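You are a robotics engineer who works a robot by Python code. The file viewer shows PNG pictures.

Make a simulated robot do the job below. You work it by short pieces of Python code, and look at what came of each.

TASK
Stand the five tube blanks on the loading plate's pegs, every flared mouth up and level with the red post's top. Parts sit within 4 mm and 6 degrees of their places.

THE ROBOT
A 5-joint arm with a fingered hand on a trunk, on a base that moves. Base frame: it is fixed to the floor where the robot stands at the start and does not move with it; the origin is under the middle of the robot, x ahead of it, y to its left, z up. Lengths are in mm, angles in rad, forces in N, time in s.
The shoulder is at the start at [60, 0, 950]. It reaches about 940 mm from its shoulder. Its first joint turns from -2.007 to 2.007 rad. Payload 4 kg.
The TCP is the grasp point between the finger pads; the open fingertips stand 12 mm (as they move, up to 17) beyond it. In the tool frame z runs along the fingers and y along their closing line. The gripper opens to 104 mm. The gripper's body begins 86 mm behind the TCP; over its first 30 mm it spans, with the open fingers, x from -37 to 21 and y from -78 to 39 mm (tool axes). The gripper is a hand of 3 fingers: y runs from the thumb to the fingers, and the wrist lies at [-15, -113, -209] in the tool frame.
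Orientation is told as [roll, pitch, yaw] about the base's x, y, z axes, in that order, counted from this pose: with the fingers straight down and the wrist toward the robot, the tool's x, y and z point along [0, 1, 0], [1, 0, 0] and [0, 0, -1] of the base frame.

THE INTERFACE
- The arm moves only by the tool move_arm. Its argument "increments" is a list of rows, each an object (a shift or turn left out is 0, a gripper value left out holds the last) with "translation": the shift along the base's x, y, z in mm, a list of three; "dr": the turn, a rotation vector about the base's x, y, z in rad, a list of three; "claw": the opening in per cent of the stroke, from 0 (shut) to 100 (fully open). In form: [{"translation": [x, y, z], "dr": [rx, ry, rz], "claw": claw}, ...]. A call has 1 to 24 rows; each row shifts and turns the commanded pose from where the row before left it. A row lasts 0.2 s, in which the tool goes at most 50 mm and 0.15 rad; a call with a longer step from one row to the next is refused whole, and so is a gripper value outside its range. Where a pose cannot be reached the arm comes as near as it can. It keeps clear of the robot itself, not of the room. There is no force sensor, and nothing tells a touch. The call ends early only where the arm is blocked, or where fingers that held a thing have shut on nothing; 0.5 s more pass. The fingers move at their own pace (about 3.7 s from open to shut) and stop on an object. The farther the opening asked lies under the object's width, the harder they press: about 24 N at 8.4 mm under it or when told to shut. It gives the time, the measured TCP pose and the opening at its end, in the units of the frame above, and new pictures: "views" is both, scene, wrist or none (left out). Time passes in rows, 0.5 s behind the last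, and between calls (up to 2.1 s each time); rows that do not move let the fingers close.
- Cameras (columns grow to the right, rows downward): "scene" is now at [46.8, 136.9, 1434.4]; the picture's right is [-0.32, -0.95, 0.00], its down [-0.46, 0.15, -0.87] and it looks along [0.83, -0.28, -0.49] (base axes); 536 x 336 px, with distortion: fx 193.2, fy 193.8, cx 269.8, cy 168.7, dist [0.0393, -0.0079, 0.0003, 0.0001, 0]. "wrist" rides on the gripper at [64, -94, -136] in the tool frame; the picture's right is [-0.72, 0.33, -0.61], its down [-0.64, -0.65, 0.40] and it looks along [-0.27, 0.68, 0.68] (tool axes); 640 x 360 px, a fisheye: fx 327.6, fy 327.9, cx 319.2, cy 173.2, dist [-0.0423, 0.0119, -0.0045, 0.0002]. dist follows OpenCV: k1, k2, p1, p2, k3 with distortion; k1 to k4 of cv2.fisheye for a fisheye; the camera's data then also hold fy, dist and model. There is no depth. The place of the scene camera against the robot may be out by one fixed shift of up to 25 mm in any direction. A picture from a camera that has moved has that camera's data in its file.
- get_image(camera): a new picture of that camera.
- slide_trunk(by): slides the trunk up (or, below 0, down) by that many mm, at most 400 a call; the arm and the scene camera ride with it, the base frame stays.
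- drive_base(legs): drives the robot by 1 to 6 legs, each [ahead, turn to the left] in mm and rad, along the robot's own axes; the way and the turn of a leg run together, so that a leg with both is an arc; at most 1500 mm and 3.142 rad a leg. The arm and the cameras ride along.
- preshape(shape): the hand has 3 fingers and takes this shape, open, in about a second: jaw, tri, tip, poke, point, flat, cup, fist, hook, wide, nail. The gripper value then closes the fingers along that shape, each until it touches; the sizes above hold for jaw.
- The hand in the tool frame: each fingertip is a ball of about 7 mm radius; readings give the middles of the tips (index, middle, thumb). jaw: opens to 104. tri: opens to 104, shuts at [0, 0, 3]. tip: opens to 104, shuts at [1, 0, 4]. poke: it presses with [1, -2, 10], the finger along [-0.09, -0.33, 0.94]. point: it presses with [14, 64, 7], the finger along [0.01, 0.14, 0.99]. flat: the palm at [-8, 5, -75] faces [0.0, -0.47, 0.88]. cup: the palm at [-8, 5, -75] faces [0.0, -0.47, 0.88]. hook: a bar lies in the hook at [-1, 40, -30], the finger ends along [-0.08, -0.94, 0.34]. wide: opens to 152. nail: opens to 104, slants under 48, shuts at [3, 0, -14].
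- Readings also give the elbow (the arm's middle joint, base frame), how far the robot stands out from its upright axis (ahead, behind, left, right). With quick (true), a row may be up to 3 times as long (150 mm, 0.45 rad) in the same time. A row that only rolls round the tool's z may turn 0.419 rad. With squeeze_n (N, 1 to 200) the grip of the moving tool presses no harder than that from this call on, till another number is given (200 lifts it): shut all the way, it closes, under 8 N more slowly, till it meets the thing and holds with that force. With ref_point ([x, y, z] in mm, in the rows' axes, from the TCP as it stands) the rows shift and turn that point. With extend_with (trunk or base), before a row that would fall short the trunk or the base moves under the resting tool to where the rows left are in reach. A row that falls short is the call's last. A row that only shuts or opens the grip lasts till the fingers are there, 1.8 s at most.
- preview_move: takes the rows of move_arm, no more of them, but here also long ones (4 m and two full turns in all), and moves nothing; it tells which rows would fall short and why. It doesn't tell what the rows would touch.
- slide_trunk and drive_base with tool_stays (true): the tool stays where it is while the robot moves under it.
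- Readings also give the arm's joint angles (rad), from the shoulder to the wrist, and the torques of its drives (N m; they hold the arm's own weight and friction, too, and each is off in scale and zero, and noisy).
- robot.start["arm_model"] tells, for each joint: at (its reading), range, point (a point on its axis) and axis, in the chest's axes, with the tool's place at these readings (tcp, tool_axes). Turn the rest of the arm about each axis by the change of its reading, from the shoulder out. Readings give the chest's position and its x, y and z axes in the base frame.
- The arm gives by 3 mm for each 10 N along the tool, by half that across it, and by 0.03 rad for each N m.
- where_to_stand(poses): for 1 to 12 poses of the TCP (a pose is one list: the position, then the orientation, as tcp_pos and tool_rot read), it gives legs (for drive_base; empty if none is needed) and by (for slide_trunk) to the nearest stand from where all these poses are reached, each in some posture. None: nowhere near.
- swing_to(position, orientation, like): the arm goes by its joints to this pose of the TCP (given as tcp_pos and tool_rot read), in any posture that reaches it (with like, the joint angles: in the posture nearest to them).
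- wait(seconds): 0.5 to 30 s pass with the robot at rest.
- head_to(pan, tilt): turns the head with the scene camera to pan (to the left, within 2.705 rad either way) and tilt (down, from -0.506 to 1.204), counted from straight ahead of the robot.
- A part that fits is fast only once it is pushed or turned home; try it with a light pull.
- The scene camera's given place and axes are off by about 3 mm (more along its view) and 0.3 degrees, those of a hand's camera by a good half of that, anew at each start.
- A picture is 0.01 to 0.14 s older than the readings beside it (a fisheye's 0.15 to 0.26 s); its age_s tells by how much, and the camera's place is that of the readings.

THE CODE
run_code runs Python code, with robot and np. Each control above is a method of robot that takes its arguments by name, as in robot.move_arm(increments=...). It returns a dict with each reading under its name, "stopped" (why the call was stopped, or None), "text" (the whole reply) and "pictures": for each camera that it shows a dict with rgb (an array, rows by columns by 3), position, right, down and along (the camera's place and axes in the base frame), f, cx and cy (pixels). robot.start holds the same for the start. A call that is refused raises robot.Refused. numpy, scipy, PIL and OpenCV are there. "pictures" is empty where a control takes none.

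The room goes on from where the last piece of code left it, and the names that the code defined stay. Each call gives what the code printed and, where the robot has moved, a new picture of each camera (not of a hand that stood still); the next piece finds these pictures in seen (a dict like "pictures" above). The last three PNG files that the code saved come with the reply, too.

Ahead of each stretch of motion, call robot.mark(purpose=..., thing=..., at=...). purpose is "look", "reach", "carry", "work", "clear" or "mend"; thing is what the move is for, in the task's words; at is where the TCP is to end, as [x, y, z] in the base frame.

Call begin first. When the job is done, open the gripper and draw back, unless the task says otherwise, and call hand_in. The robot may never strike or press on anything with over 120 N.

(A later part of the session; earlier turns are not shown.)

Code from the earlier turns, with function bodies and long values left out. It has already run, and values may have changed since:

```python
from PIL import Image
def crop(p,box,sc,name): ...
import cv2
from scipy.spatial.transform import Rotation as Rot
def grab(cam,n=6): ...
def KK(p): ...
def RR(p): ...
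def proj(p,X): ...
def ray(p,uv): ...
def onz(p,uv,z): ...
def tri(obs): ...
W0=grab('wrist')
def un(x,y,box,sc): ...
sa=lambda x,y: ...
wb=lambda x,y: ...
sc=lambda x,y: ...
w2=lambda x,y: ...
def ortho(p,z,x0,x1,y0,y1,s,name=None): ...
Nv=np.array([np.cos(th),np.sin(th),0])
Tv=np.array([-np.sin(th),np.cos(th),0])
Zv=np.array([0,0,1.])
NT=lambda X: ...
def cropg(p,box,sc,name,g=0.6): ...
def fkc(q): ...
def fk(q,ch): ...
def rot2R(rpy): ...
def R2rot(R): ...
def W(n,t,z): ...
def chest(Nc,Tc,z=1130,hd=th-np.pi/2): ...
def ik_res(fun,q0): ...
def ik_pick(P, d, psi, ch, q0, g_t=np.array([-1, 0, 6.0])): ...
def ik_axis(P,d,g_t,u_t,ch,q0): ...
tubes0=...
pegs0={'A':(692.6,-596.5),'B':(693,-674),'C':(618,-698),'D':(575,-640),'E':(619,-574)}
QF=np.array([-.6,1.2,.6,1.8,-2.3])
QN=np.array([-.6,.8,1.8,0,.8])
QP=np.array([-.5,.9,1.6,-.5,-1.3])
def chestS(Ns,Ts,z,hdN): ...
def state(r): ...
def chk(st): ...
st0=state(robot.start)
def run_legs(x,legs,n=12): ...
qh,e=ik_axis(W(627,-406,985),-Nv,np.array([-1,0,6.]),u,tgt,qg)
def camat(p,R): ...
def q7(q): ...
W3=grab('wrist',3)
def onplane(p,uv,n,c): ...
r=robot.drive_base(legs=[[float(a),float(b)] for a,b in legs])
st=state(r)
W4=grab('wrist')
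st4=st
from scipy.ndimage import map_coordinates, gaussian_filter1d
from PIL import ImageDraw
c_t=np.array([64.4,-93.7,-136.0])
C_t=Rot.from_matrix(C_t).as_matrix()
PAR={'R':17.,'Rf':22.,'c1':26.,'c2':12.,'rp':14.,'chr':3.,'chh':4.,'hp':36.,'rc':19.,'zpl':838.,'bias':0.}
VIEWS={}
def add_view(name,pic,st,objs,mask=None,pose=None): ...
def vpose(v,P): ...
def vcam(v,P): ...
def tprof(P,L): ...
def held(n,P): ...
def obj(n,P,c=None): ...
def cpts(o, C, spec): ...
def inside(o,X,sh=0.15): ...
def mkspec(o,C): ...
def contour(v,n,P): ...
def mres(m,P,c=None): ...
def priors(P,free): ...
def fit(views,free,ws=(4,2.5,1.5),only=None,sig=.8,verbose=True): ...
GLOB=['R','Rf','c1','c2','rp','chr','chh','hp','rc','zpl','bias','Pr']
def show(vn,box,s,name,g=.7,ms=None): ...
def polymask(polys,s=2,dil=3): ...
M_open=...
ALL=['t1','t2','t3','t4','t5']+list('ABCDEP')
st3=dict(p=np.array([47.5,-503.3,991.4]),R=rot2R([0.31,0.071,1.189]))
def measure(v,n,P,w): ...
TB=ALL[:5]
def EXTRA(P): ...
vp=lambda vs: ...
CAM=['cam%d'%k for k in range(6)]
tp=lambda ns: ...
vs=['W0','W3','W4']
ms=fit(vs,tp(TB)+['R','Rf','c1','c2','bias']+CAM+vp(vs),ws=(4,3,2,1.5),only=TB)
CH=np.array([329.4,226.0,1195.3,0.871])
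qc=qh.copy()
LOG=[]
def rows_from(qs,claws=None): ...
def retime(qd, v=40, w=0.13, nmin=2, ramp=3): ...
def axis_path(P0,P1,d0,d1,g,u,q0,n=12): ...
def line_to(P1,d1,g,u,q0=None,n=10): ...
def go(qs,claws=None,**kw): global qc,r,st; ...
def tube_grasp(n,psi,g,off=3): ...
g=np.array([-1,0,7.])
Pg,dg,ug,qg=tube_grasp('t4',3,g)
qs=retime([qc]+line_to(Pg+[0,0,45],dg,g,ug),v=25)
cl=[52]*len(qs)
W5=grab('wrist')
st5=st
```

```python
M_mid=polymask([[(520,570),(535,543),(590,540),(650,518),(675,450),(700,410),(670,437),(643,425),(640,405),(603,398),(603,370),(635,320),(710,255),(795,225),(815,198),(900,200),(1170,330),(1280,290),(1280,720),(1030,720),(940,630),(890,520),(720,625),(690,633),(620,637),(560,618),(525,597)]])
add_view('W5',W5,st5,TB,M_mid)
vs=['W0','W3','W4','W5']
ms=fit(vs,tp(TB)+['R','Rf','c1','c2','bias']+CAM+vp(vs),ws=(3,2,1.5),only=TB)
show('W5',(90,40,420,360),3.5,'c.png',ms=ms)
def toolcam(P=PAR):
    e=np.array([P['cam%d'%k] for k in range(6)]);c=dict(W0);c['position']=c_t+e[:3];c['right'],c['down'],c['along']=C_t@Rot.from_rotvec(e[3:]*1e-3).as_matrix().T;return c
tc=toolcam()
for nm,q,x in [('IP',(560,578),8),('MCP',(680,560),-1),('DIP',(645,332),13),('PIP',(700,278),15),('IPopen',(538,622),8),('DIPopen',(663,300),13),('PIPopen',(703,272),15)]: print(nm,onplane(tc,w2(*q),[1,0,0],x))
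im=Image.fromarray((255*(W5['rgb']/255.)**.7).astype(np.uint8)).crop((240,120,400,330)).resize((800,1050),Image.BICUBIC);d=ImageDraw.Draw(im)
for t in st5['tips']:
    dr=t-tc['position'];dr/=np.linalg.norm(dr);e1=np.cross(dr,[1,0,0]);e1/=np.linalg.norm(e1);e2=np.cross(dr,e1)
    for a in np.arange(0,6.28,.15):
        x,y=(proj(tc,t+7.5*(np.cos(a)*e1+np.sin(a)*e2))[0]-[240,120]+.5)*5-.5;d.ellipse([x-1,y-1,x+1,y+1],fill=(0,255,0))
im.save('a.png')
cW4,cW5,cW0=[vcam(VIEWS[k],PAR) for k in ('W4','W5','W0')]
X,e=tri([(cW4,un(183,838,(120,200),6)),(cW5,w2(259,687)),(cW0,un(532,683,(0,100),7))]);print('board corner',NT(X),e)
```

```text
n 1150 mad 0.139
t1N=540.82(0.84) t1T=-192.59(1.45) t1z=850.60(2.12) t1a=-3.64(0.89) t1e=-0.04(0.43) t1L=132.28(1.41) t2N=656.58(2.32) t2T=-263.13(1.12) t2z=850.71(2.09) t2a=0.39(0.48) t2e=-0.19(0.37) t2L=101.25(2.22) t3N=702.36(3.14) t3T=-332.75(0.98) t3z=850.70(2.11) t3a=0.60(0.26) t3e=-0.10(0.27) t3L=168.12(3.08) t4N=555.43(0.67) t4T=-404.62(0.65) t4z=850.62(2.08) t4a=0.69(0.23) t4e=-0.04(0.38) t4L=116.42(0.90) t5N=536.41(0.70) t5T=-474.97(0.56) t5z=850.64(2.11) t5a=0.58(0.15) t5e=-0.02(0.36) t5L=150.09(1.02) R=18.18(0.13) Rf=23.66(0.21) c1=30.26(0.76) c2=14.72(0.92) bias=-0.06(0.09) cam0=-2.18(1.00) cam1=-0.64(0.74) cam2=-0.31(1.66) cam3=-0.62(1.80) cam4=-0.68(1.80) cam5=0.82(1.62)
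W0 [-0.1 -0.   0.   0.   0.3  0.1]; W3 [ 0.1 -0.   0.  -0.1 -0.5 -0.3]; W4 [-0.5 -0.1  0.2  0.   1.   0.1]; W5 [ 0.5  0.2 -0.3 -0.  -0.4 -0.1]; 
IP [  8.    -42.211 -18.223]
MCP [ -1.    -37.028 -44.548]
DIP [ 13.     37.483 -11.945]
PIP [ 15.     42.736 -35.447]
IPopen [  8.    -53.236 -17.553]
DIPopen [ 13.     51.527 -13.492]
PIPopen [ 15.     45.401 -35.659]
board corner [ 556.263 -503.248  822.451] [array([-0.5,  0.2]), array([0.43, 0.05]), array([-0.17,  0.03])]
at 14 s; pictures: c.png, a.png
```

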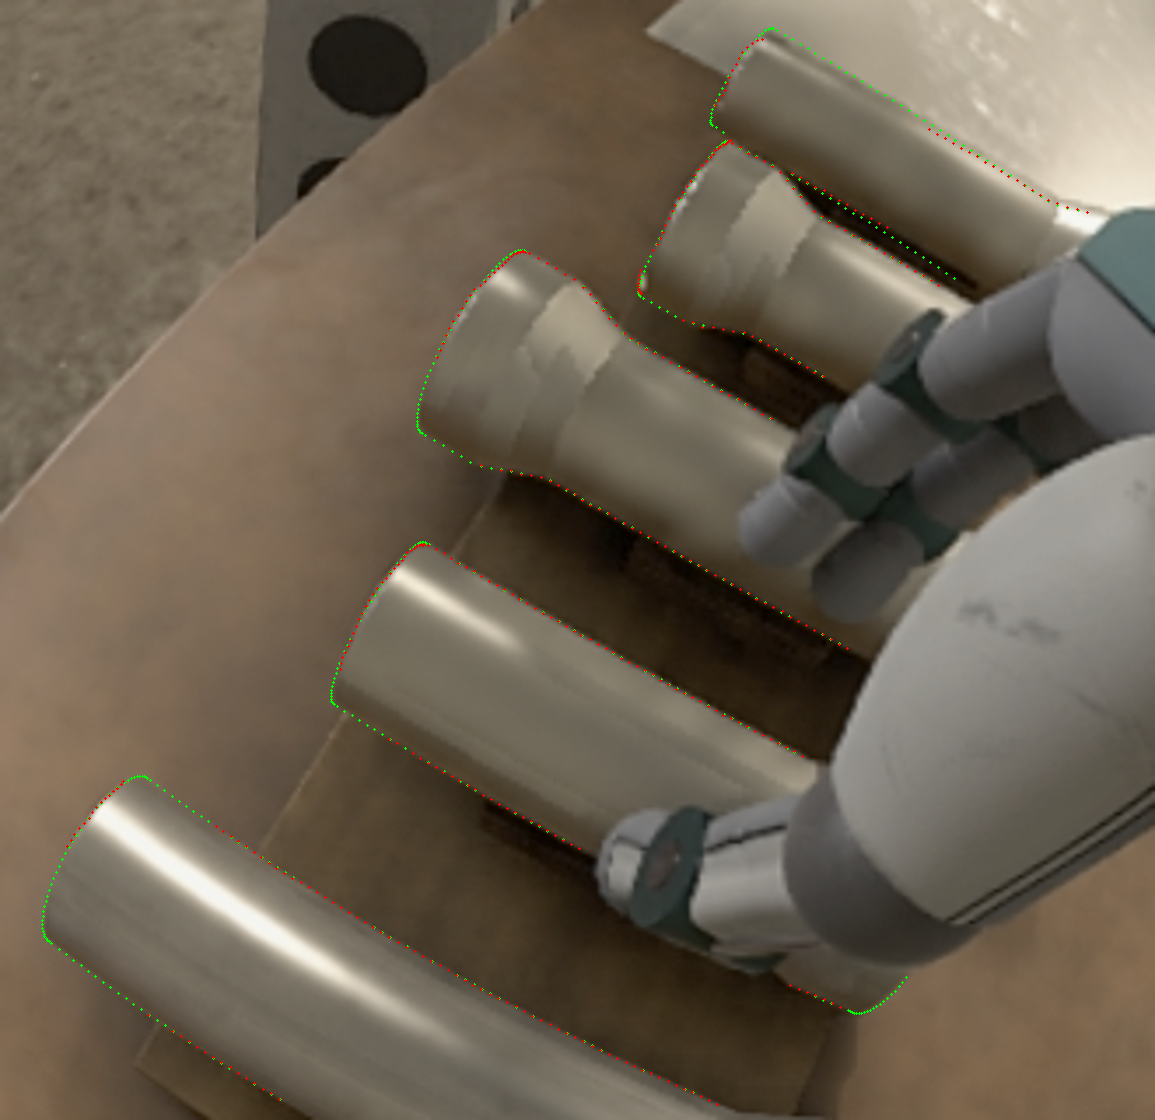

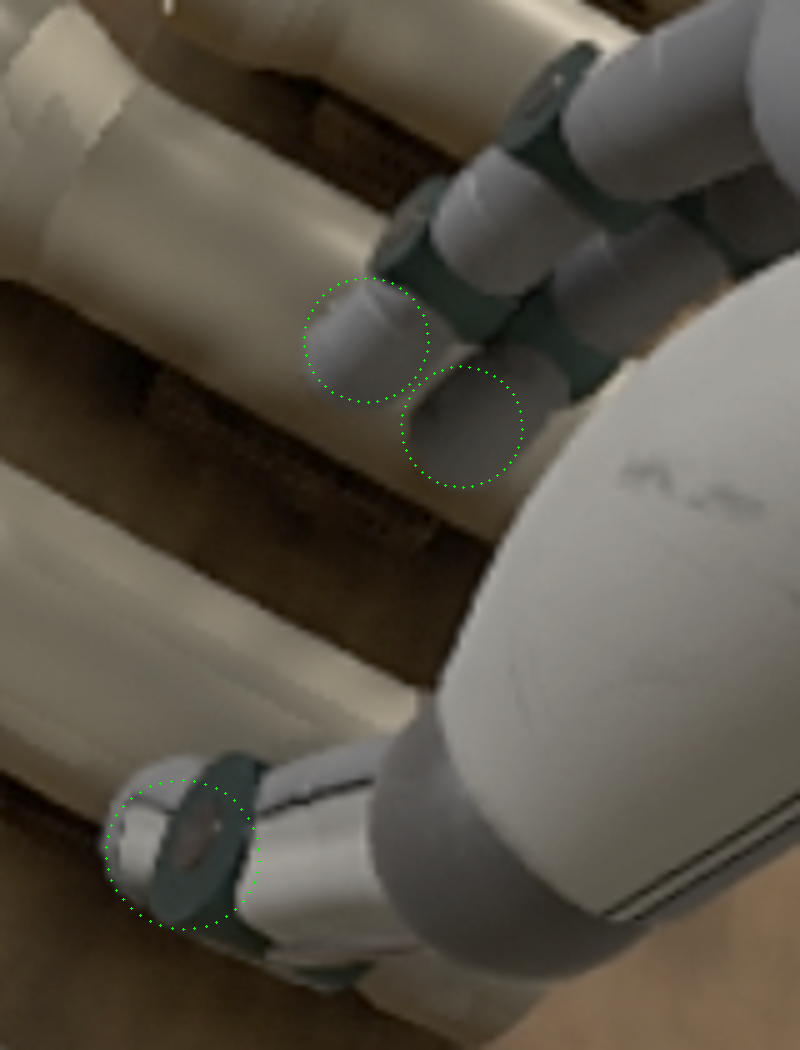

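```python
PAR['t1a']=0.6
g=np.array([-1,0,2.5])
Pg,dg,ug,qg=tube_grasp('t4',3,g);print(NT(Pg),ug,qg)
qs=list(retime([qc]+line_to(Pg+W(0.7,-0.7,0),dg,g,ug),v=20))
go(qs+[qs[-1]],[None]*len(qs)+[0])
W6=grab('wrist');st6=st;cropg(W6,(0,0,640,360),2,'a.png',.8)
```

```text
[ 616.639 -403.888  850.581] [ 0.959 -0.     0.284] [ 1.548  1.239  1.085  1.467 -2.653]
t 17.6 n 6 NT [ 616.8 -404.3  853.2] err [-0.3  0.1 -0.1] [-0.003  0.001 -0.004] dq [-0.002 -0.004  0.006 -0.005  0.008] gap 28.9 [[5.2, 21.5, 4.0], [-11.3, 21.5, 3.9], [0.2, -23.0, 2.5]] tq [  1.57 -28.96  -5.41   0.51   0.12]
["joints allow a turn about the tool's z of: [0.0, 0.0]"]
at 18 s; pictures: scene, wrist, a.png
```

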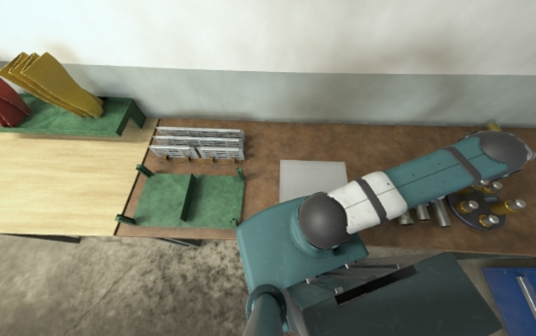

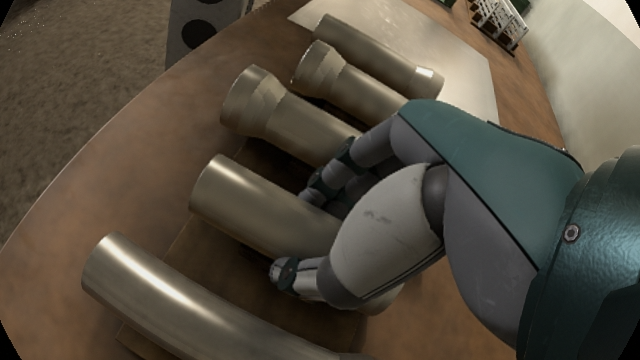

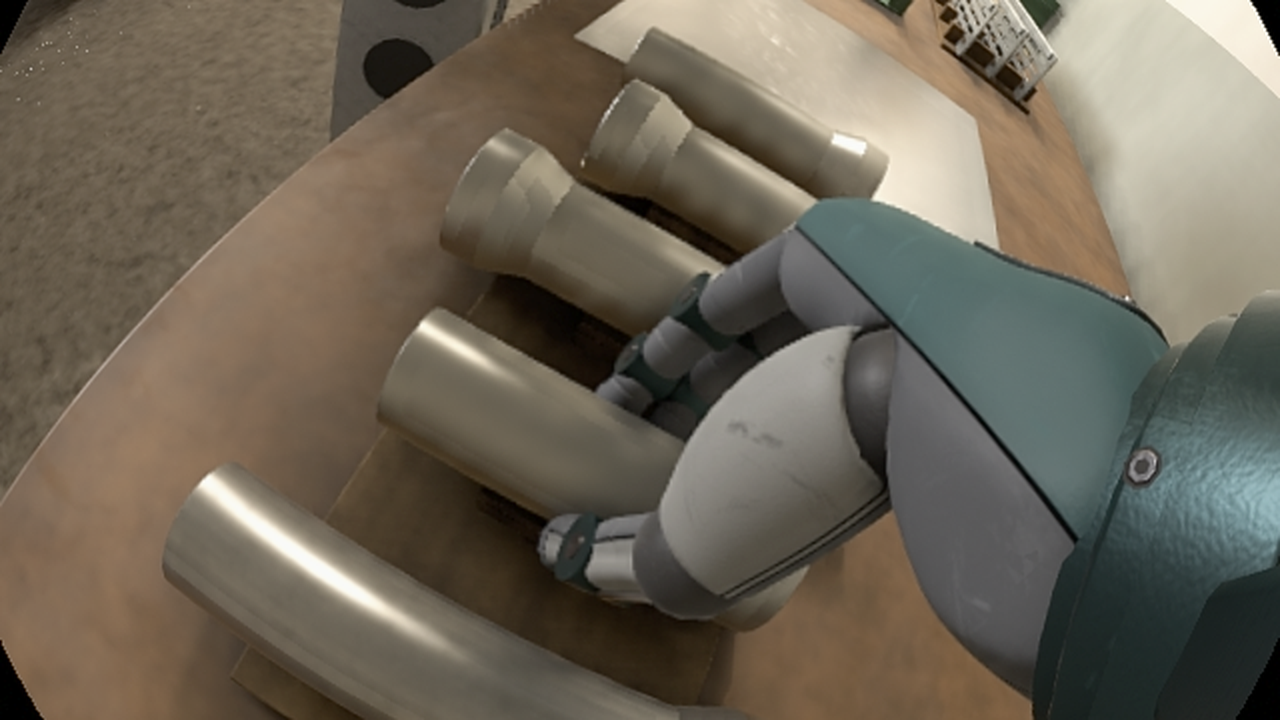

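```python
M_hold=polymask([[(537,540),(552,515),(600,512),(655,510),(675,460),(688,440),(595,397),(600,380),(620,345),(700,272),(795,225),(815,198),(900,200),(1170,330),(1280,290),(1280,720),(1030,720),(940,630),(890,520),(720,612),(690,620),(610,604),(560,585),(540,562)]])
def init_held(n,g,u,off=3):
    h='h'+n[1];vv=np.array([-u[2],0,u[0]])
    PAR.update({h+'phi':np.degrees(np.arctan2(u[2],u[0])),h+'yw':0.,h+'y':0.,h+'v':g@vv,h+'s':g@u+PAR[n+'L']/2+off});return [h+k for k in ('phi','yw','y','v','s')]
H4=init_held('t4',g,ug);print({k:round(PAR[k],2) for k in H4})
add_view('W6',W6,st6,['t1','t2','t3','t5','h4'],M_hold)
def EXTRA(P):
    z=np.array([P[n+'z'] for n in TB]);L=np.array([P[n+'L'] for n in ('t2','t4','t1','t5','t3')]);a=np.array([P[n+'a'] for n in TB]);T=np.array([P[n+'T']+(612-P[n+'N'])*np.radians(P[n+'a']) for n in TB])
    return list((z-z.mean())/.4)+list(np.diff(L,2)/3)+list((a-a.mean())/.15)+list(np.diff(T,2)/1.)
vs=['W0','W3','W4','W5','W6']
ms=fit(vs,H4+tp(TB)+['R','Rf','c1','c2','bias']+CAM+vp(vs),ws=(5,3,2,1.5),only=TB+['h4'])
show('W6',(70,0,460,360),3,'c.png',ms=ms)
cW4,cW5,cW0,cW6=[vcam(VIEWS[k],PAR) for k in ('W4','W5','W0','W6')]
X,e=tri([(cW4,un(183,838,(120,200),6)),(cW5,w2(259,687)),(cW0,un(532,683,(0,100),7)),(cW6,w2(231,676))]);print('board corner',NT(X),e)
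print(NT(obj('h4',PAR,cW6)[0]),NT(obj('h4',PAR,cW6)[1]))
```

```text
{'h4phi': np.float64(16.48), 'h4yw': 0.0, 'h4y': 0.0, 'h4v': np.float64(2.68), 'h4s': np.float64(60.96)}
n 1603 mad 0.14
h4phi=18.83(0.93) h4yw=0.49(0.63) h4y=-0.94(0.89) h4v=0.72(2.03) h4s=60.85(0.75) t1N=540.83(0.78) t1T=-198.72(1.22) t1z=850.02(1.96) t1a=0.74(0.21) t1e=0.06(0.25) t1L=133.64(1.10) t2N=656.47(2.29) t2T=-263.72(1.00) t2z=851.06(1.94) t2a=0.64(0.20) t2e=0.27(0.23) t2L=100.81(2.19) t3N=702.71(3.00) t3T=-332.60(0.89) t3z=850.75(1.95) t3a=0.66(0.18) t3e=-0.04(0.18) t3L=168.09(2.94) t4N=555.70(0.66) t4T=-404.56(0.62) t4z=850.52(1.93) t4a=0.68(0.17) t4e=-0.06(0.32) t4L=116.82(0.83) t5N=536.70(0.68) t5T=-475.04(0.54) t5z=850.50(1.95) t5a=0.62(0.13) t5e=-0.13(0.33) t5L=150.76(0.85) R=18.20(0.12) Rf=23.63(0.17) c1=30.19(0.51) c2=14.59(0.64) bias=-0.06(0.09) cam0=-2.51(0.93) cam1=-0.80(0.69) cam2=-0.42(1.66) cam3=-1.41(1.61) cam4=0.48(1.67) cam5=0.63(1.58)
W0 [-0.1 -0.   0.1  0.1  0.4  0.2]; W3 [ 0.1 -0.   0.  -0.1 -0.5 -0.4]; W4 [-0.3 -0.1  0.2  0.1  0.7  0.2]; W5 [ 0.7  0.2 -0.3  0.3 -0.3  0.2]; W6 [-0.4 -0.1 -0.1 -0.3  0.6 -0.4]; 
board corner [ 556.47  -503.452  823.366] [array([-0.79,  0.27]), array([-0.04,  0.11]), array([-0.06, -0.06]), array([ 1.2 , -0.54])]
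[ 556.485 -405.394  849.647] [0.999 0.002 0.037]
at 18 s; pictures: c.png
```

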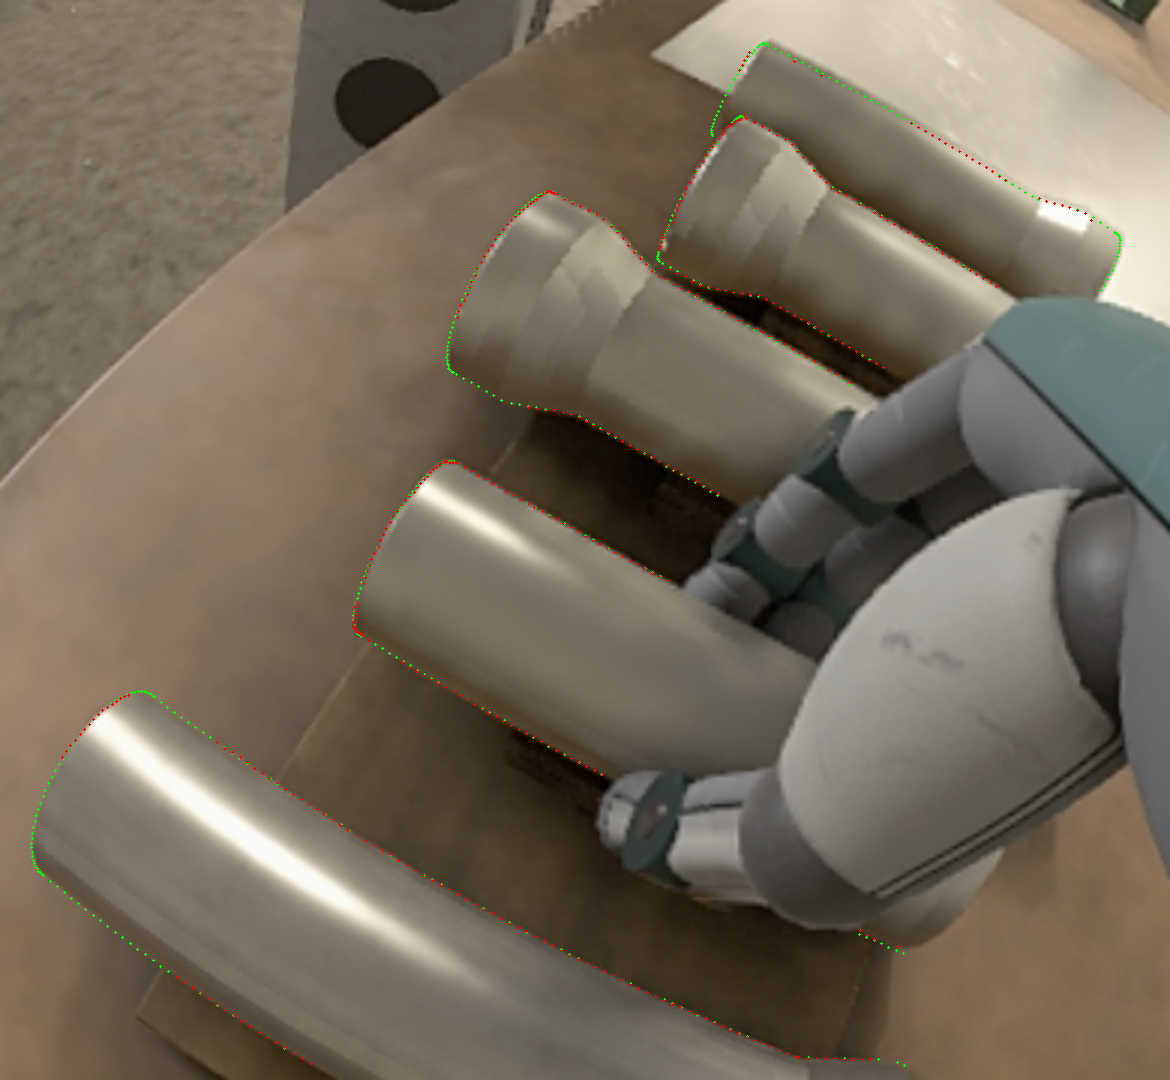

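```python
PG=list('ABCDE')
for n,z in zip('ABCDE',(940,906.5,923.3,873,889.8)):
    uv={'A':(446,281),'B':(602,303),'C':(721,406),'D':(596,600),'E':(424,523)}[n];X=NT(onz(cW0,wb(*uv),np.array(z)));PAR.update({n+'N':X[0],n+'T':X[1],n+'z':float(z)})
X=NT(onz(cW0,wb(541,38),np.array(1009.)));PAR.update(PN=X[0],PT=X[1],Pz=1009.,Pr=8.,rc=21.,rp=15.,zpl=826.)
EX_T=EXTRA
def EX_P(P):
    X=np.array([P[n+'N']+1j*P[n+'T'] for n in 'AEDCB']);c=X.mean();Y=(X-c)*np.exp(-2j*np.pi*np.arange(5)/5);e=Y-Y.mean()
    return list(e.real/.5)+list(e.imag/.5)+list(np.diff([P[n+'z'] for n in 'ACBED'],2)/1.)
EXTRA=lambda P:EX_P(P)+[(P['Bz']-906.5)/2]
pp=lambda ns:[n+k for n in ns for k in 'NTz']
ms=fit(['W0'],pp(PG)+['rp','rc','zpl','hp'],ws=(3,2,1.5),only=PG)
show('W0',(60,0,220,200),5,'a.png',ms=ms)
def hand_spheres(gap):
    y=gap/2+7.5;S=[]
    def chain(pts):
        for a,b in zip(pts,pts[1:]):
            for f in np.linspace(0,1,4): S.append(np.array(a)*(1-f)+np.array(b)*f)
    for x in (6,-11): chain([(x,y,4,7.5),(x,17+.6*y,-12,9),(x+1,36+.2*y,-35,10),(x+2,28,-70,14)])
    chain([(0,-y-1,2.5,9),(0,-26-.47*y,-17,10),(-1,-38,-45,14),(-3,-35,-70,19),(-8,-35,-100,26)])
    chain([(-2,15,-82,24),(-8,-25,-110,30),(-12,-50,-125,36),(-15,-71,-153,44),(-15,-113,-209,58)])
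    chain([(66,-101,-143,26),(20,-90,-165,20)])
    return np.array(S)
def sdist(o,X):
    O,d,pr=o[:3];v=X-O;s=v@d;rr=np.sqrt(np.maximum((v*v).sum(-1)-s*s,0));best=np.full(len(X),1e9)
    for a,b in zip(pr,pr[1:]):
        if b[0]-a[0]<.1: continue
        ds=np.maximum(a[0]-s,s-b[0]);dr=rr-np.interp(s,[a[0],b[0]],[a[1],b[1]])
        best=np.minimum(best,np.where((ds>0)&(dr>0),np.hypot(ds,dr),np.maximum(ds,dr)))
    return best
def clearance(qs,obs,gap,h=None,ch=None):
    ch=CH if ch is None else ch;res={};S=hand_spheres(gap)
    for i,q in enumerate(qs):
        p,R,pts=fk(q,ch);X=S[:,:3]@R.T+p;rad=S[:,3]
        f=np.linspace(0,1,8)[:,None];X=np.r_[X,pts[3]*(1-f)+pts[2]*f];rad=np.r_[rad,[55]*8];sets=[('hand',X,rad)]
        if h:
            O,d,pr=obj(h,PAR,{'tool':(p,R)})[:3];e1=np.cross(d,R[:,1]);e1/=np.linalg.norm(e1);e2=np.cross(d,e1);ss=np.linspace(0,pr[-1,0],16);a=np.arange(0,6.28,.4)
            Y=(O+ss[:,None,None]*d+np.interp(ss,*pr.T)[:,None,None]*(np.cos(a)[:,None]*e1+np.sin(a)[:,None]*e2)).reshape(-1,3);sets.append(('tube',Y,0))
        for nm,Y,rd in sets:
            for n in obs+['bench']:
                dd=((Y[:,2]-826 if n=='bench' else sdist(obj(n,PAR),Y))-rd).min()
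                if dd<res.get((nm,n),(1e9,))[0]: res[(nm,n)]=(round(float(dd),1),i)
    print(len(qs),'clear:',', '.join('%s-%s %.0f@%d'%(k+v) for k,v in sorted(res.items(),key=lambda kv:kv[1])[:9]))
def ik5(P,pitch,roll,g,q0,ch=None):
    ch=CH if ch is None else ch
    def f(q):
        p,R,_=fk(q,ch);return np.r_[p+R@g-P,200*(q[1]+q[2]+q[3]-pitch),200*(q[4]-roll)]
    return ik_res(f,q0)
from scipy.interpolate import BSpline
def sm(x): x=np.clip(x,0,1);return x*x*(3-2*x)
def path5(q0,q1,g,vias,rp=(.15,.85),rr=None,n=48,ch=None):
    ch=CH if ch is None else ch;rr=rr or rp
    gp=lambda q:fk(q,ch)[0]+fk(q,ch)[1]@g
    C=np.array([gp(q0)]+list(vias)+[gp(q1)]);k=min(2,len(C)-1);sp=BSpline(np.r_[[0]*k,np.linspace(0,1,len(C)-k+1),[1]*k],C,k)
    out=[q0];q=q0
    for f in np.linspace(0,1,n+1)[1:]:
        a=sm((f-rp[0])/(rp[1]-rp[0]));b=sm((f-rr[0])/(rr[1]-rr[0]))
        q,e=ik5(sp(f),q0[1:4].sum()*(1-a)+q1[1:4].sum()*a,q0[4]*(1-b)+q1[4]*b,g,q,ch);assert e<.5,(f,e,q);out.append(q)
    return out
def pegtop(n): return W(PAR[n+'N'],PAR[n+'T'],PAR[n+'z'])
def gpos(q,g): p,R,_=fk(q,CH);return p+R@g
e_t,u_t=held('h4',PAR)
q1,e=ik_axis(pegtop('C')+[0,0,40],-Zv,e_t,u_t,CH,QP+[2,0,0,0,0]);print(q1,e)
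P0,P1=gpos(qc,g),gpos(q1,g);print(NT(P0),NT(P1))
qd=path5(qc,q1,g,[P0+[0,0,90],W(590,-440,1050),W(605,-620,1060)],rp=(.12,.85))
qs=retime(qd);clearance(qd,['t1','t2','t3','t5']+PG+['P'],29,'h4');print(len(qs),robot.preview_move(increments=rows_from(qs[:24]))['text'])
q2,e=ik_axis(pegtop('C')+[0,0,-36],-Zv,e_t,u_t,CH,q1);clearance([q2],['t3','t5','A','B','D','E','P'],50,'h4')
```

```text
n 443 mad 0.164
AN=693.21(1.60) AT=-600.17(0.72) Az=940.37(2.01) BN=694.21(1.55) BT=-679.94(1.07) Bz=906.50(1.96) CN=618.85(1.21) CT=-705.36(1.19) Cz=923.55(1.95) DN=571.39(1.01) DT=-641.65(0.91) Dz=871.92(2.37) EN=617.35(1.21) ET=-576.22(0.60) Ez=889.29(2.12) rp=15.08(0.22) rc=21.90(0.18) zpl=837.04(2.46) hp=33.72(0.94)

[ 1.69   0.989  1.44  -0.591 -1.375] 4.261133980675544e-13
[ 617.339 -404.588  850.581] [ 618.919 -707.54  1024.537]
49 clear: tube-bench 5@0, hand-bench 12@0, hand-t5 12@0, hand-t3 12@0, tube-t5 22@0, tube-t3 30@0, tube-C 40@48, hand-P 65@48, hand-t2 75@0
25 every row is in reach
fingertips at the last pose, as now bent (base frame): [[895.0, -315.0, 1022.0], [896.0, -320.0, 1037.0], [851.0, -319.0, 1028.0]]
1 clear: hand-A 28@0, hand-B 38@0, hand-E 40@0, tube-B 42@0, tube-D 50@0, hand-t5 51@0, hand-P 57@0, tube-bench 62@0, hand-D 76@0
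at 18 s; pictures: scene, wrist, a.png
```

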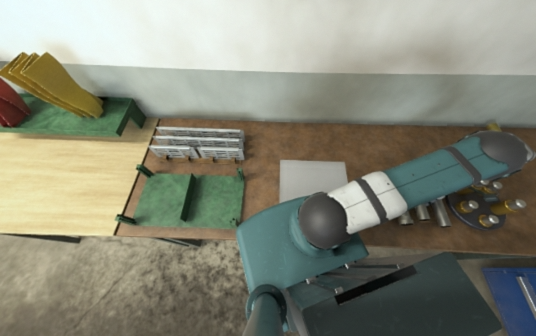

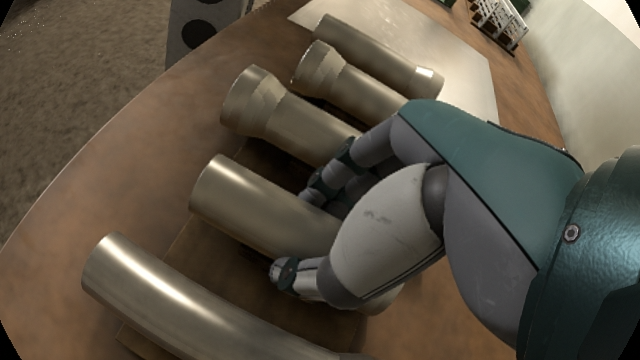

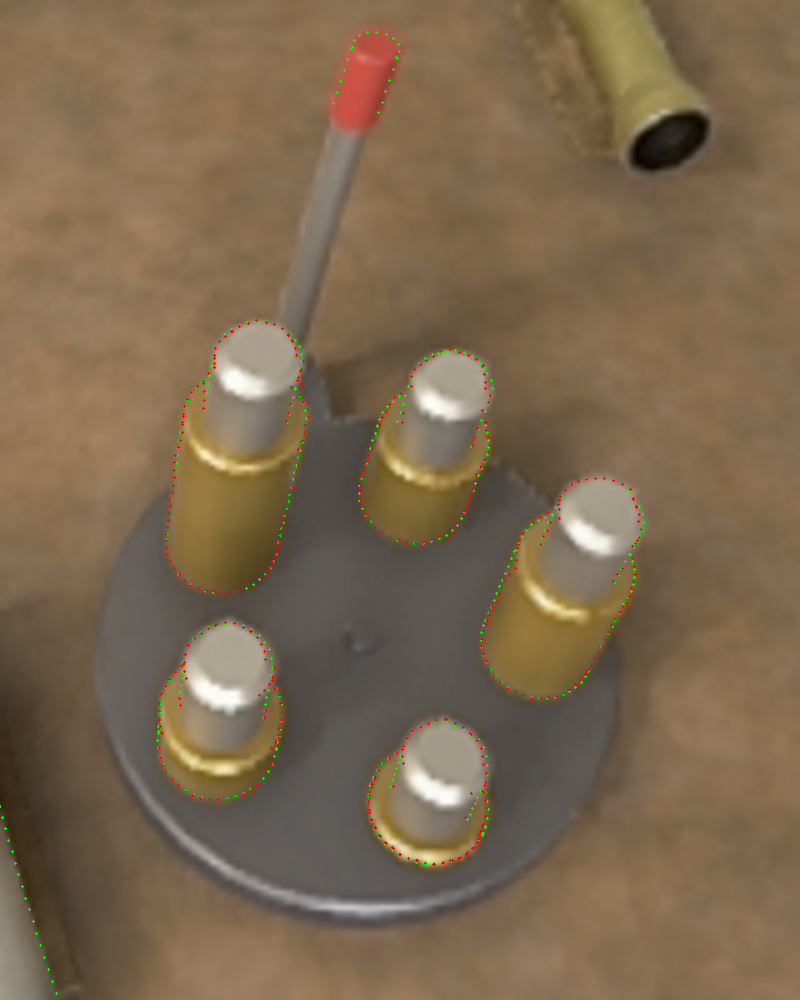

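```python
robot.mark(purpose="carry",thing="117 mm tube blank onto the second-tallest peg",at=fk(q2,CH)[0].round().tolist())
go(retime(qd[:5],v=25))
W7=grab('wrist');st7=st
for k in H4: PAR[k.replace('h4','h4b')]=PAR[k]
add_view('W7',W7,st7,['t2','t3','t5','h4b'],M_hold)
EXTRA=lambda P:[]
HK=lambda h:[h+k for k in ('phi','yw','y','v','s')]
ms=fit(['W7'],HK('h4b'),ws=(5,3,2,1.5),only=['h4b'])
show('W7',(70,0,460,360),3,'c.png',ms=ms)
```

```text
t 18.8 n 4 NT [ 616.5 -407.4  894.6] err [ 0.3 -1.9 -1.5] [-0.003 -0.002 -0.003] dq [ 0.001 -0.001  0.001 -0.005  0.003] gap 28.0 [[5.2, 21.5, 4.0], [-11.3, 21.1, 3.2], [0.2, -23.0, 2.5]] tq [  1.73 -28.28  -5.85   1.11   0.25]
["joints allow a turn about the tool's z of: [0.0, 0.0]"]
n 88 mad 0.147
h4bphi=21.46(1.05) h4byw=2.01(0.68) h4by=-0.12(0.83) h4bv=2.45(1.30) h4bs=61.60(0.57)
at 19 s; pictures: scene, wrist, c.png
```

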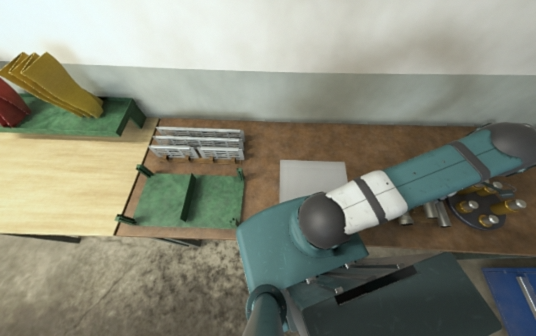

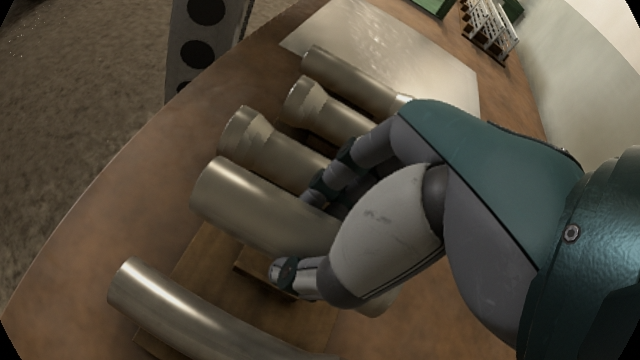

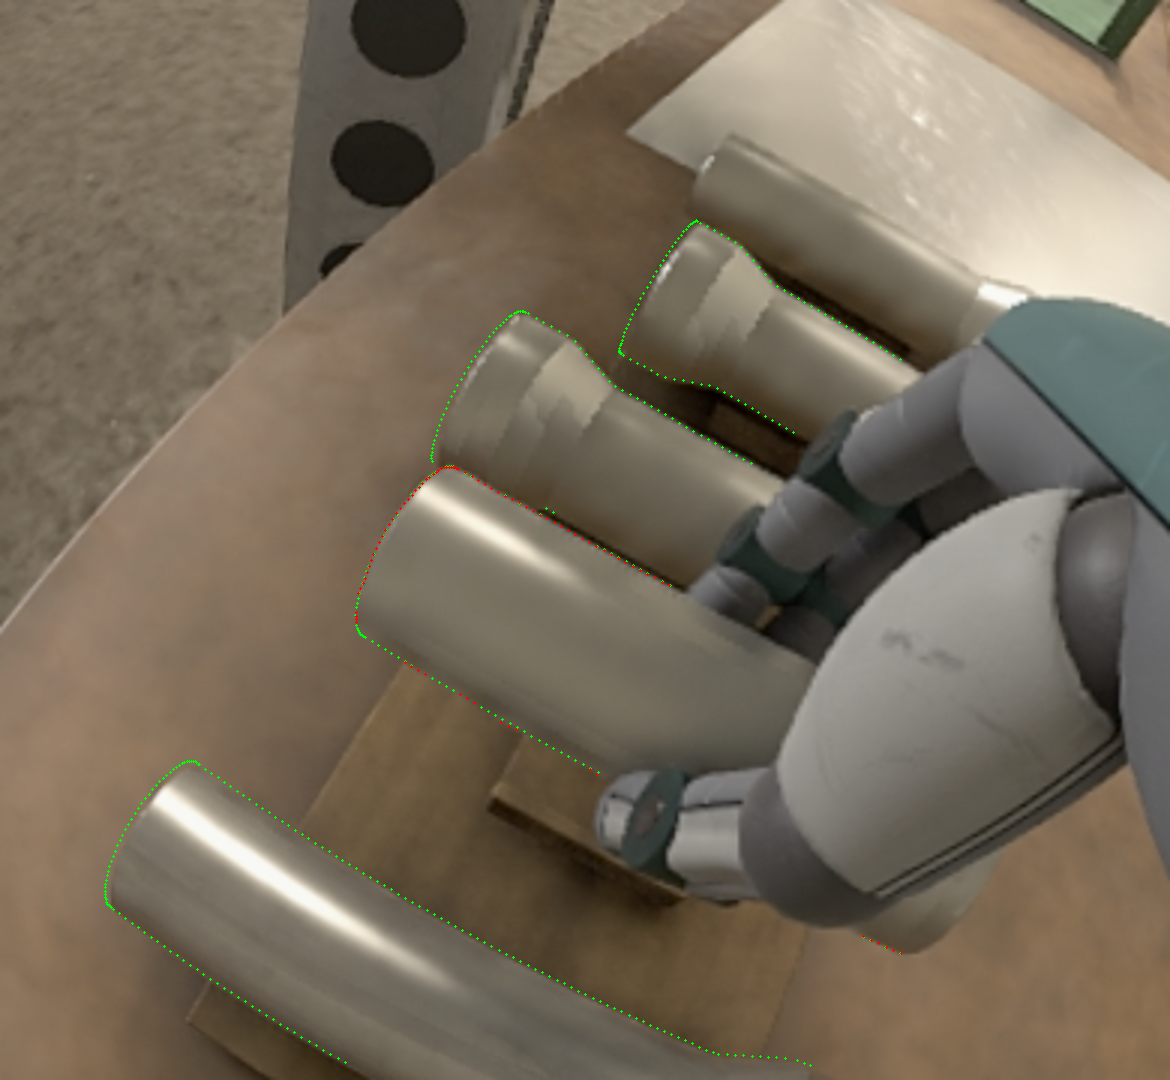

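```python
_obj=obj
def obj(n,P,c=None):
    o=_obj(n,P,c)
    return o[:4]+([0,3],) if n[0]=='h' else o
e_t,u_t=held('h4b',PAR)
q1,e=ik_axis(pegtop('C')+[0,0,40],-Zv,e_t,u_t,CH,q1)
qd=path5(qc,q1,g,[gpos(qc,g)+[0,0,50],W(595,-450,1045),W(605,-620,1055)],rp=(.0,.9))
qs=retime(qd);clearance(qd,['t1','t2','t3','t5']+PG+['P'],29,'h4b')
go(qs)
W8=grab('wrist');st8=st
def dup(a,b):
    for k,k2 in zip(HK(a),HK(b)): PAR[k2]=PAR[k]
dup('h4b','h4c')
add_view('W8',W8,st8,PG+['P','h4c'],M_hold)
show('W8',(0,40,460,360),3,'c.png')
```

```text
49 clear: tube-t5 35@0, hand-t5 36@0, hand-t3 37@0, tube-t3 38@0, tube-C 40@48, tube-bench 44@0, hand-bench 54@0, hand-P 66@48, tube-A 74@40
t 24.0 n 23 NT [ 619.  -705.4 1023.6] err [-0.9 -2.2 -1.5] [ 0.003  0.003 -0.002] dq [ 0.001  0.005 -0.007  0.006  0.   ] gap 28.0 [[5.2, 21.5, 4.0], [-11.3, 21.1, 3.2], [0.2, -23.0, 2.5]] tq [  1.65 -29.64  -7.04  -1.49   0.09]
["joints allow a turn about the tool's z of: [0.0, -0.524]"]
at 24 s; pictures: scene, wrist, c.png
```

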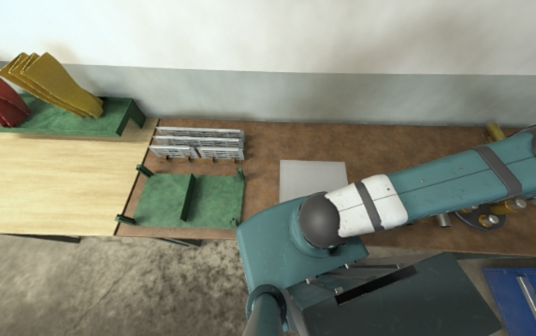

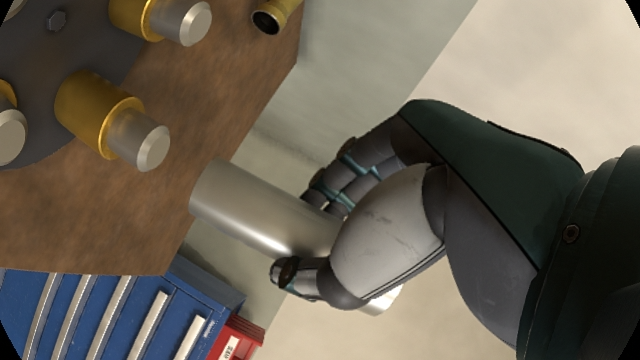

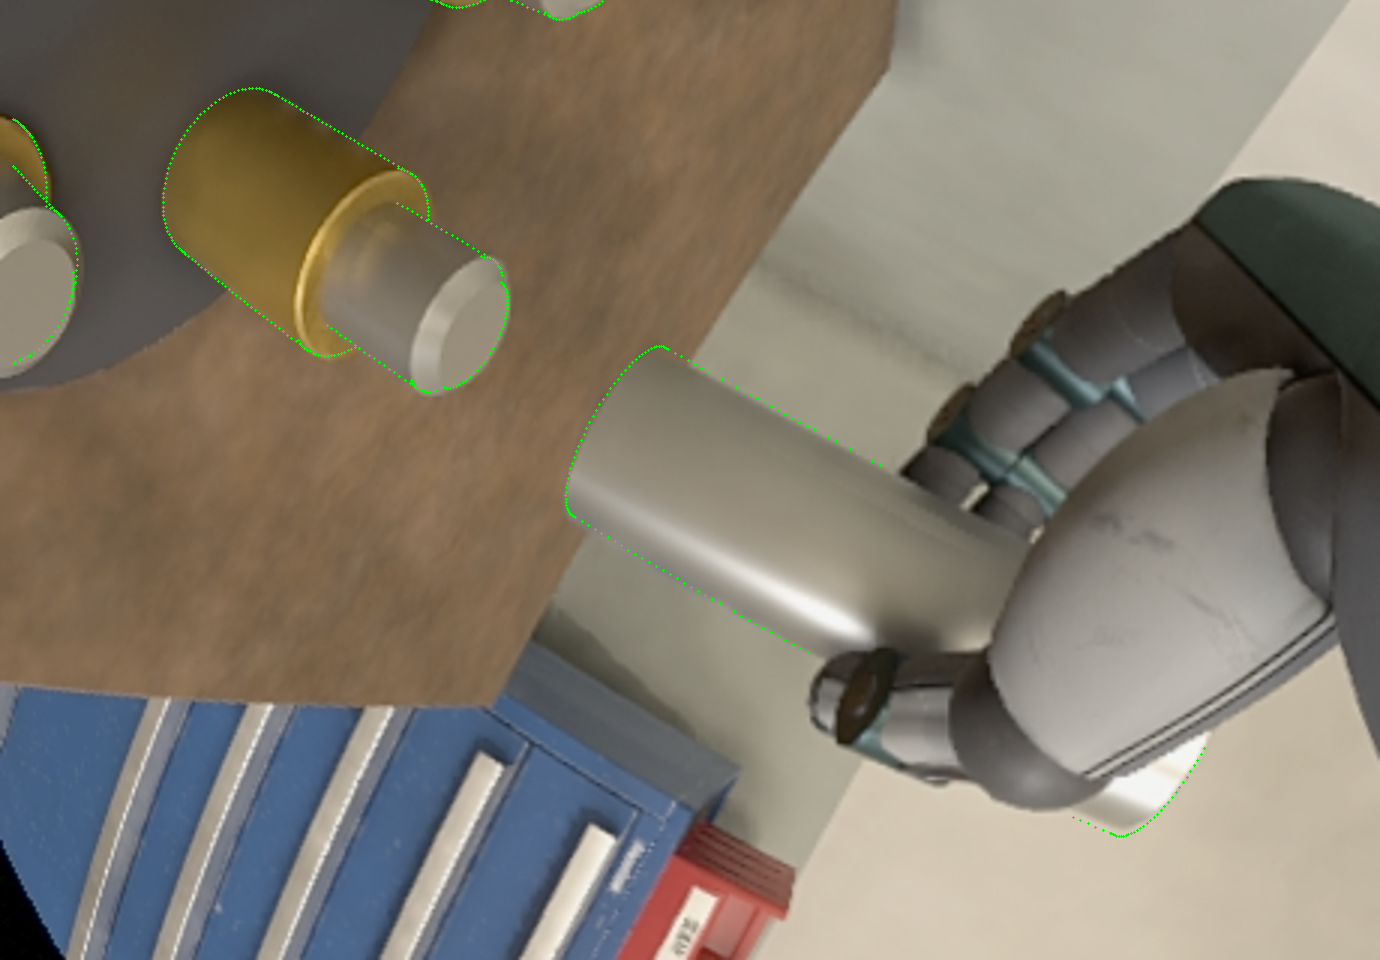

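```python
VIEWS['W8']['objs']=PG+['P','h4b']
for k in ('W4','W5','W6'): VIEWS[k]['objs']=[n for n in VIEWS[k]['objs']]
_measure=measure
def measure(v,n,P,w):
    sp,uv,nn=contour(v,n,P)
    if len(sp)==0: return None
    ts=np.arange(-w-1.5,w+1.51,.25);tt=np.c_[-nn[:,1],nn[:,0]];pr=0
    for a in (-1,0,1):
        Q=uv[:,None]+ts[None,:,None]*nn[:,None]+a*tt[:,None]
        pr=pr+np.stack([map_coordinates(v['img'][...,k],[Q[...,1],Q[...,0]],order=1,mode='nearest') for k in range(3)],-1)/3
    g=gaussian_filter1d(pr,2.0,axis=1,order=1,mode='nearest')*4
    gm=np.sqrt((g**2*[.6,.8,1.6]).sum(-1)/3)
    if n[0]=='t' and (n!='t1' or v['name']=='W3'): gm=np.maximum(-(g*[.1,.3,.6]).sum(-1),0)
    sc_=gm*np.exp(-.5*(ts/w)**2)
    pk=(gm>=np.roll(gm,1,1))&(gm>np.roll(gm,-1,1))&(abs(ts)<=w)
    i=np.clip(np.argmax(sc_*pk,1),1,len(ts)-2);k=np.arange(len(i))
    a,b,c=gm[k,i-1],gm[k,i],gm[k,i+1];off=ts[i]+.25*.5*(a-c)/np.minimum(a-2*b+c,-1e-9)
    ok=pk[k,i]&(b>2.5)
    if not ok.any(): return None
    return dict(v=v,n=n,sp=sp[ok],uv=(uv+off[:,None]*nn)[ok],nn=nn[ok],w=np.minimum(b[ok]/10,1))
PAR['t1T']=-193.5
EXTRA=lambda P:EX_P(P)+EX_T(P)+[(P['h4by']+.2)/.7]
vs=['W0','W3','W4','W5','W6','W7','W8']
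ms=fit(vs,H4+HK('h4b')+tp(TB)+pp(PG)+[k for k in GLOB if k!='Pr']+CAM+vp(vs),ws=(2.5,1.5,1.2),only=TB+PG+['h4','h4b'])
show('W8',(0,0,460,360),3,'c.png',ms=ms)
def report(vn,h,pg):
    c=vcam(VIEWS[vn],PAR);O,d=obj(h,PAR,c)[:2];p,R=c['tool'];pq,Rq,_=fk(qc,CH)
    print('end-peg',NT(O-pegtop(pg)).round(2),'tilt deg',np.degrees(NT(d)[:2]).round(2),'tool-cmd',NT(p-pq).round(2),Rot.from_matrix(R@Rq.T).as_rotvec().round(4));return O,d
report('W8','h4b','C');
```

```text
n 3139 mad 0.151
h4phi=18.79(0.90) h4yw=0.43(0.58) h4y=-0.85(0.69) h4v=1.27(1.33) h4s=61.40(0.65) h4bphi=20.31(0.66) h4byw=1.31(0.37) h4by=0.07(0.49) h4bv=3.47(1.16) h4bs=62.10(0.65) t1N=541.03(0.67) t1T=-194.18(0.98) t1z=849.91(1.13) t1a=0.66(0.20) t1e=0.08(0.19) t1L=134.12(0.56) t2N=655.24(3.00) t2T=-263.26(0.79) t2z=850.38(1.13) t2a=0.61(0.19) t2e=0.08(0.21) t2L=99.78(2.94) t3N=702.22(2.84) t3T=-332.85(0.69) t3z=850.52(1.16) t3a=0.65(0.16) t3e=-0.10(0.17) t3L=167.77(2.80) t4N=555.62(0.58) t4T=-404.70(0.48) t4z=850.17(1.14) t4a=0.65(0.15) t4e=0.02(0.31) t4L=116.59(0.57) t5N=536.54(0.59) t5T=-475.13(0.45) t5z=850.12(1.15) t5a=0.61(0.11) t5e=-0.10(0.32) t5L=150.69(0.73) AN=692.28(1.07) AT=-599.74(0.61) Az=941.14(1.18) BN=693.66(1.08) BT=-679.28(0.72) Bz=906.53(1.05) CN=618.39(0.82) CT=-704.84(0.72) Cz=924.18(0.99) DN=570.98(0.70) DT=-641.52(0.58) Dz=873.93(1.27) EN=616.53(0.87) ET=-576.02(0.53) Ez=889.90(1.20) R=18.22(0.09) Rf=23.63(0.14) c1=30.16(0.44) c2=14.76(0.56) rp=15.40(0.12) chr=3.40(0.28) chh=3.82(0.32) hp=32.73(0.39) rc=21.80(0.14) zpl=837.21(1.25) bias=-0.07(0.07) cam0=-1.97(0.80) cam1=-0.73(0.49) cam2=0.22(0.86) cam3=-1.23(1.29) cam4=-0.48(1.47) cam5=1.02(1.29)
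W0 [-0.  -0.   0.1 -0.1  0.2  0.5]; W3 [ 0.1 -0.   0.  -0.  -0.5 -0.6]; W4 [-0.2  0.   0.2 -0.1  0.1 -0. ]; W5 [ 1.   0.3 -0.2  0.4 -0.7 -0. ]; W6 [-0.1 -0.  -0.   0.1  0.7 -0.1]; W7 [-0.7 -0.1 -0.  -0.3  0.8  0.2]; W8 [-0.1 -0.1 -0.1 -0.1 -0.2 -0.4]; 
end-peg [-1.03 -1.92 36.98] tilt deg [ 0.29 -1.54] tool-cmd [-0.92 -2.06 -1.83] [ 0.002  0.004 -0.002]
at 24 s; pictures: c.png
```

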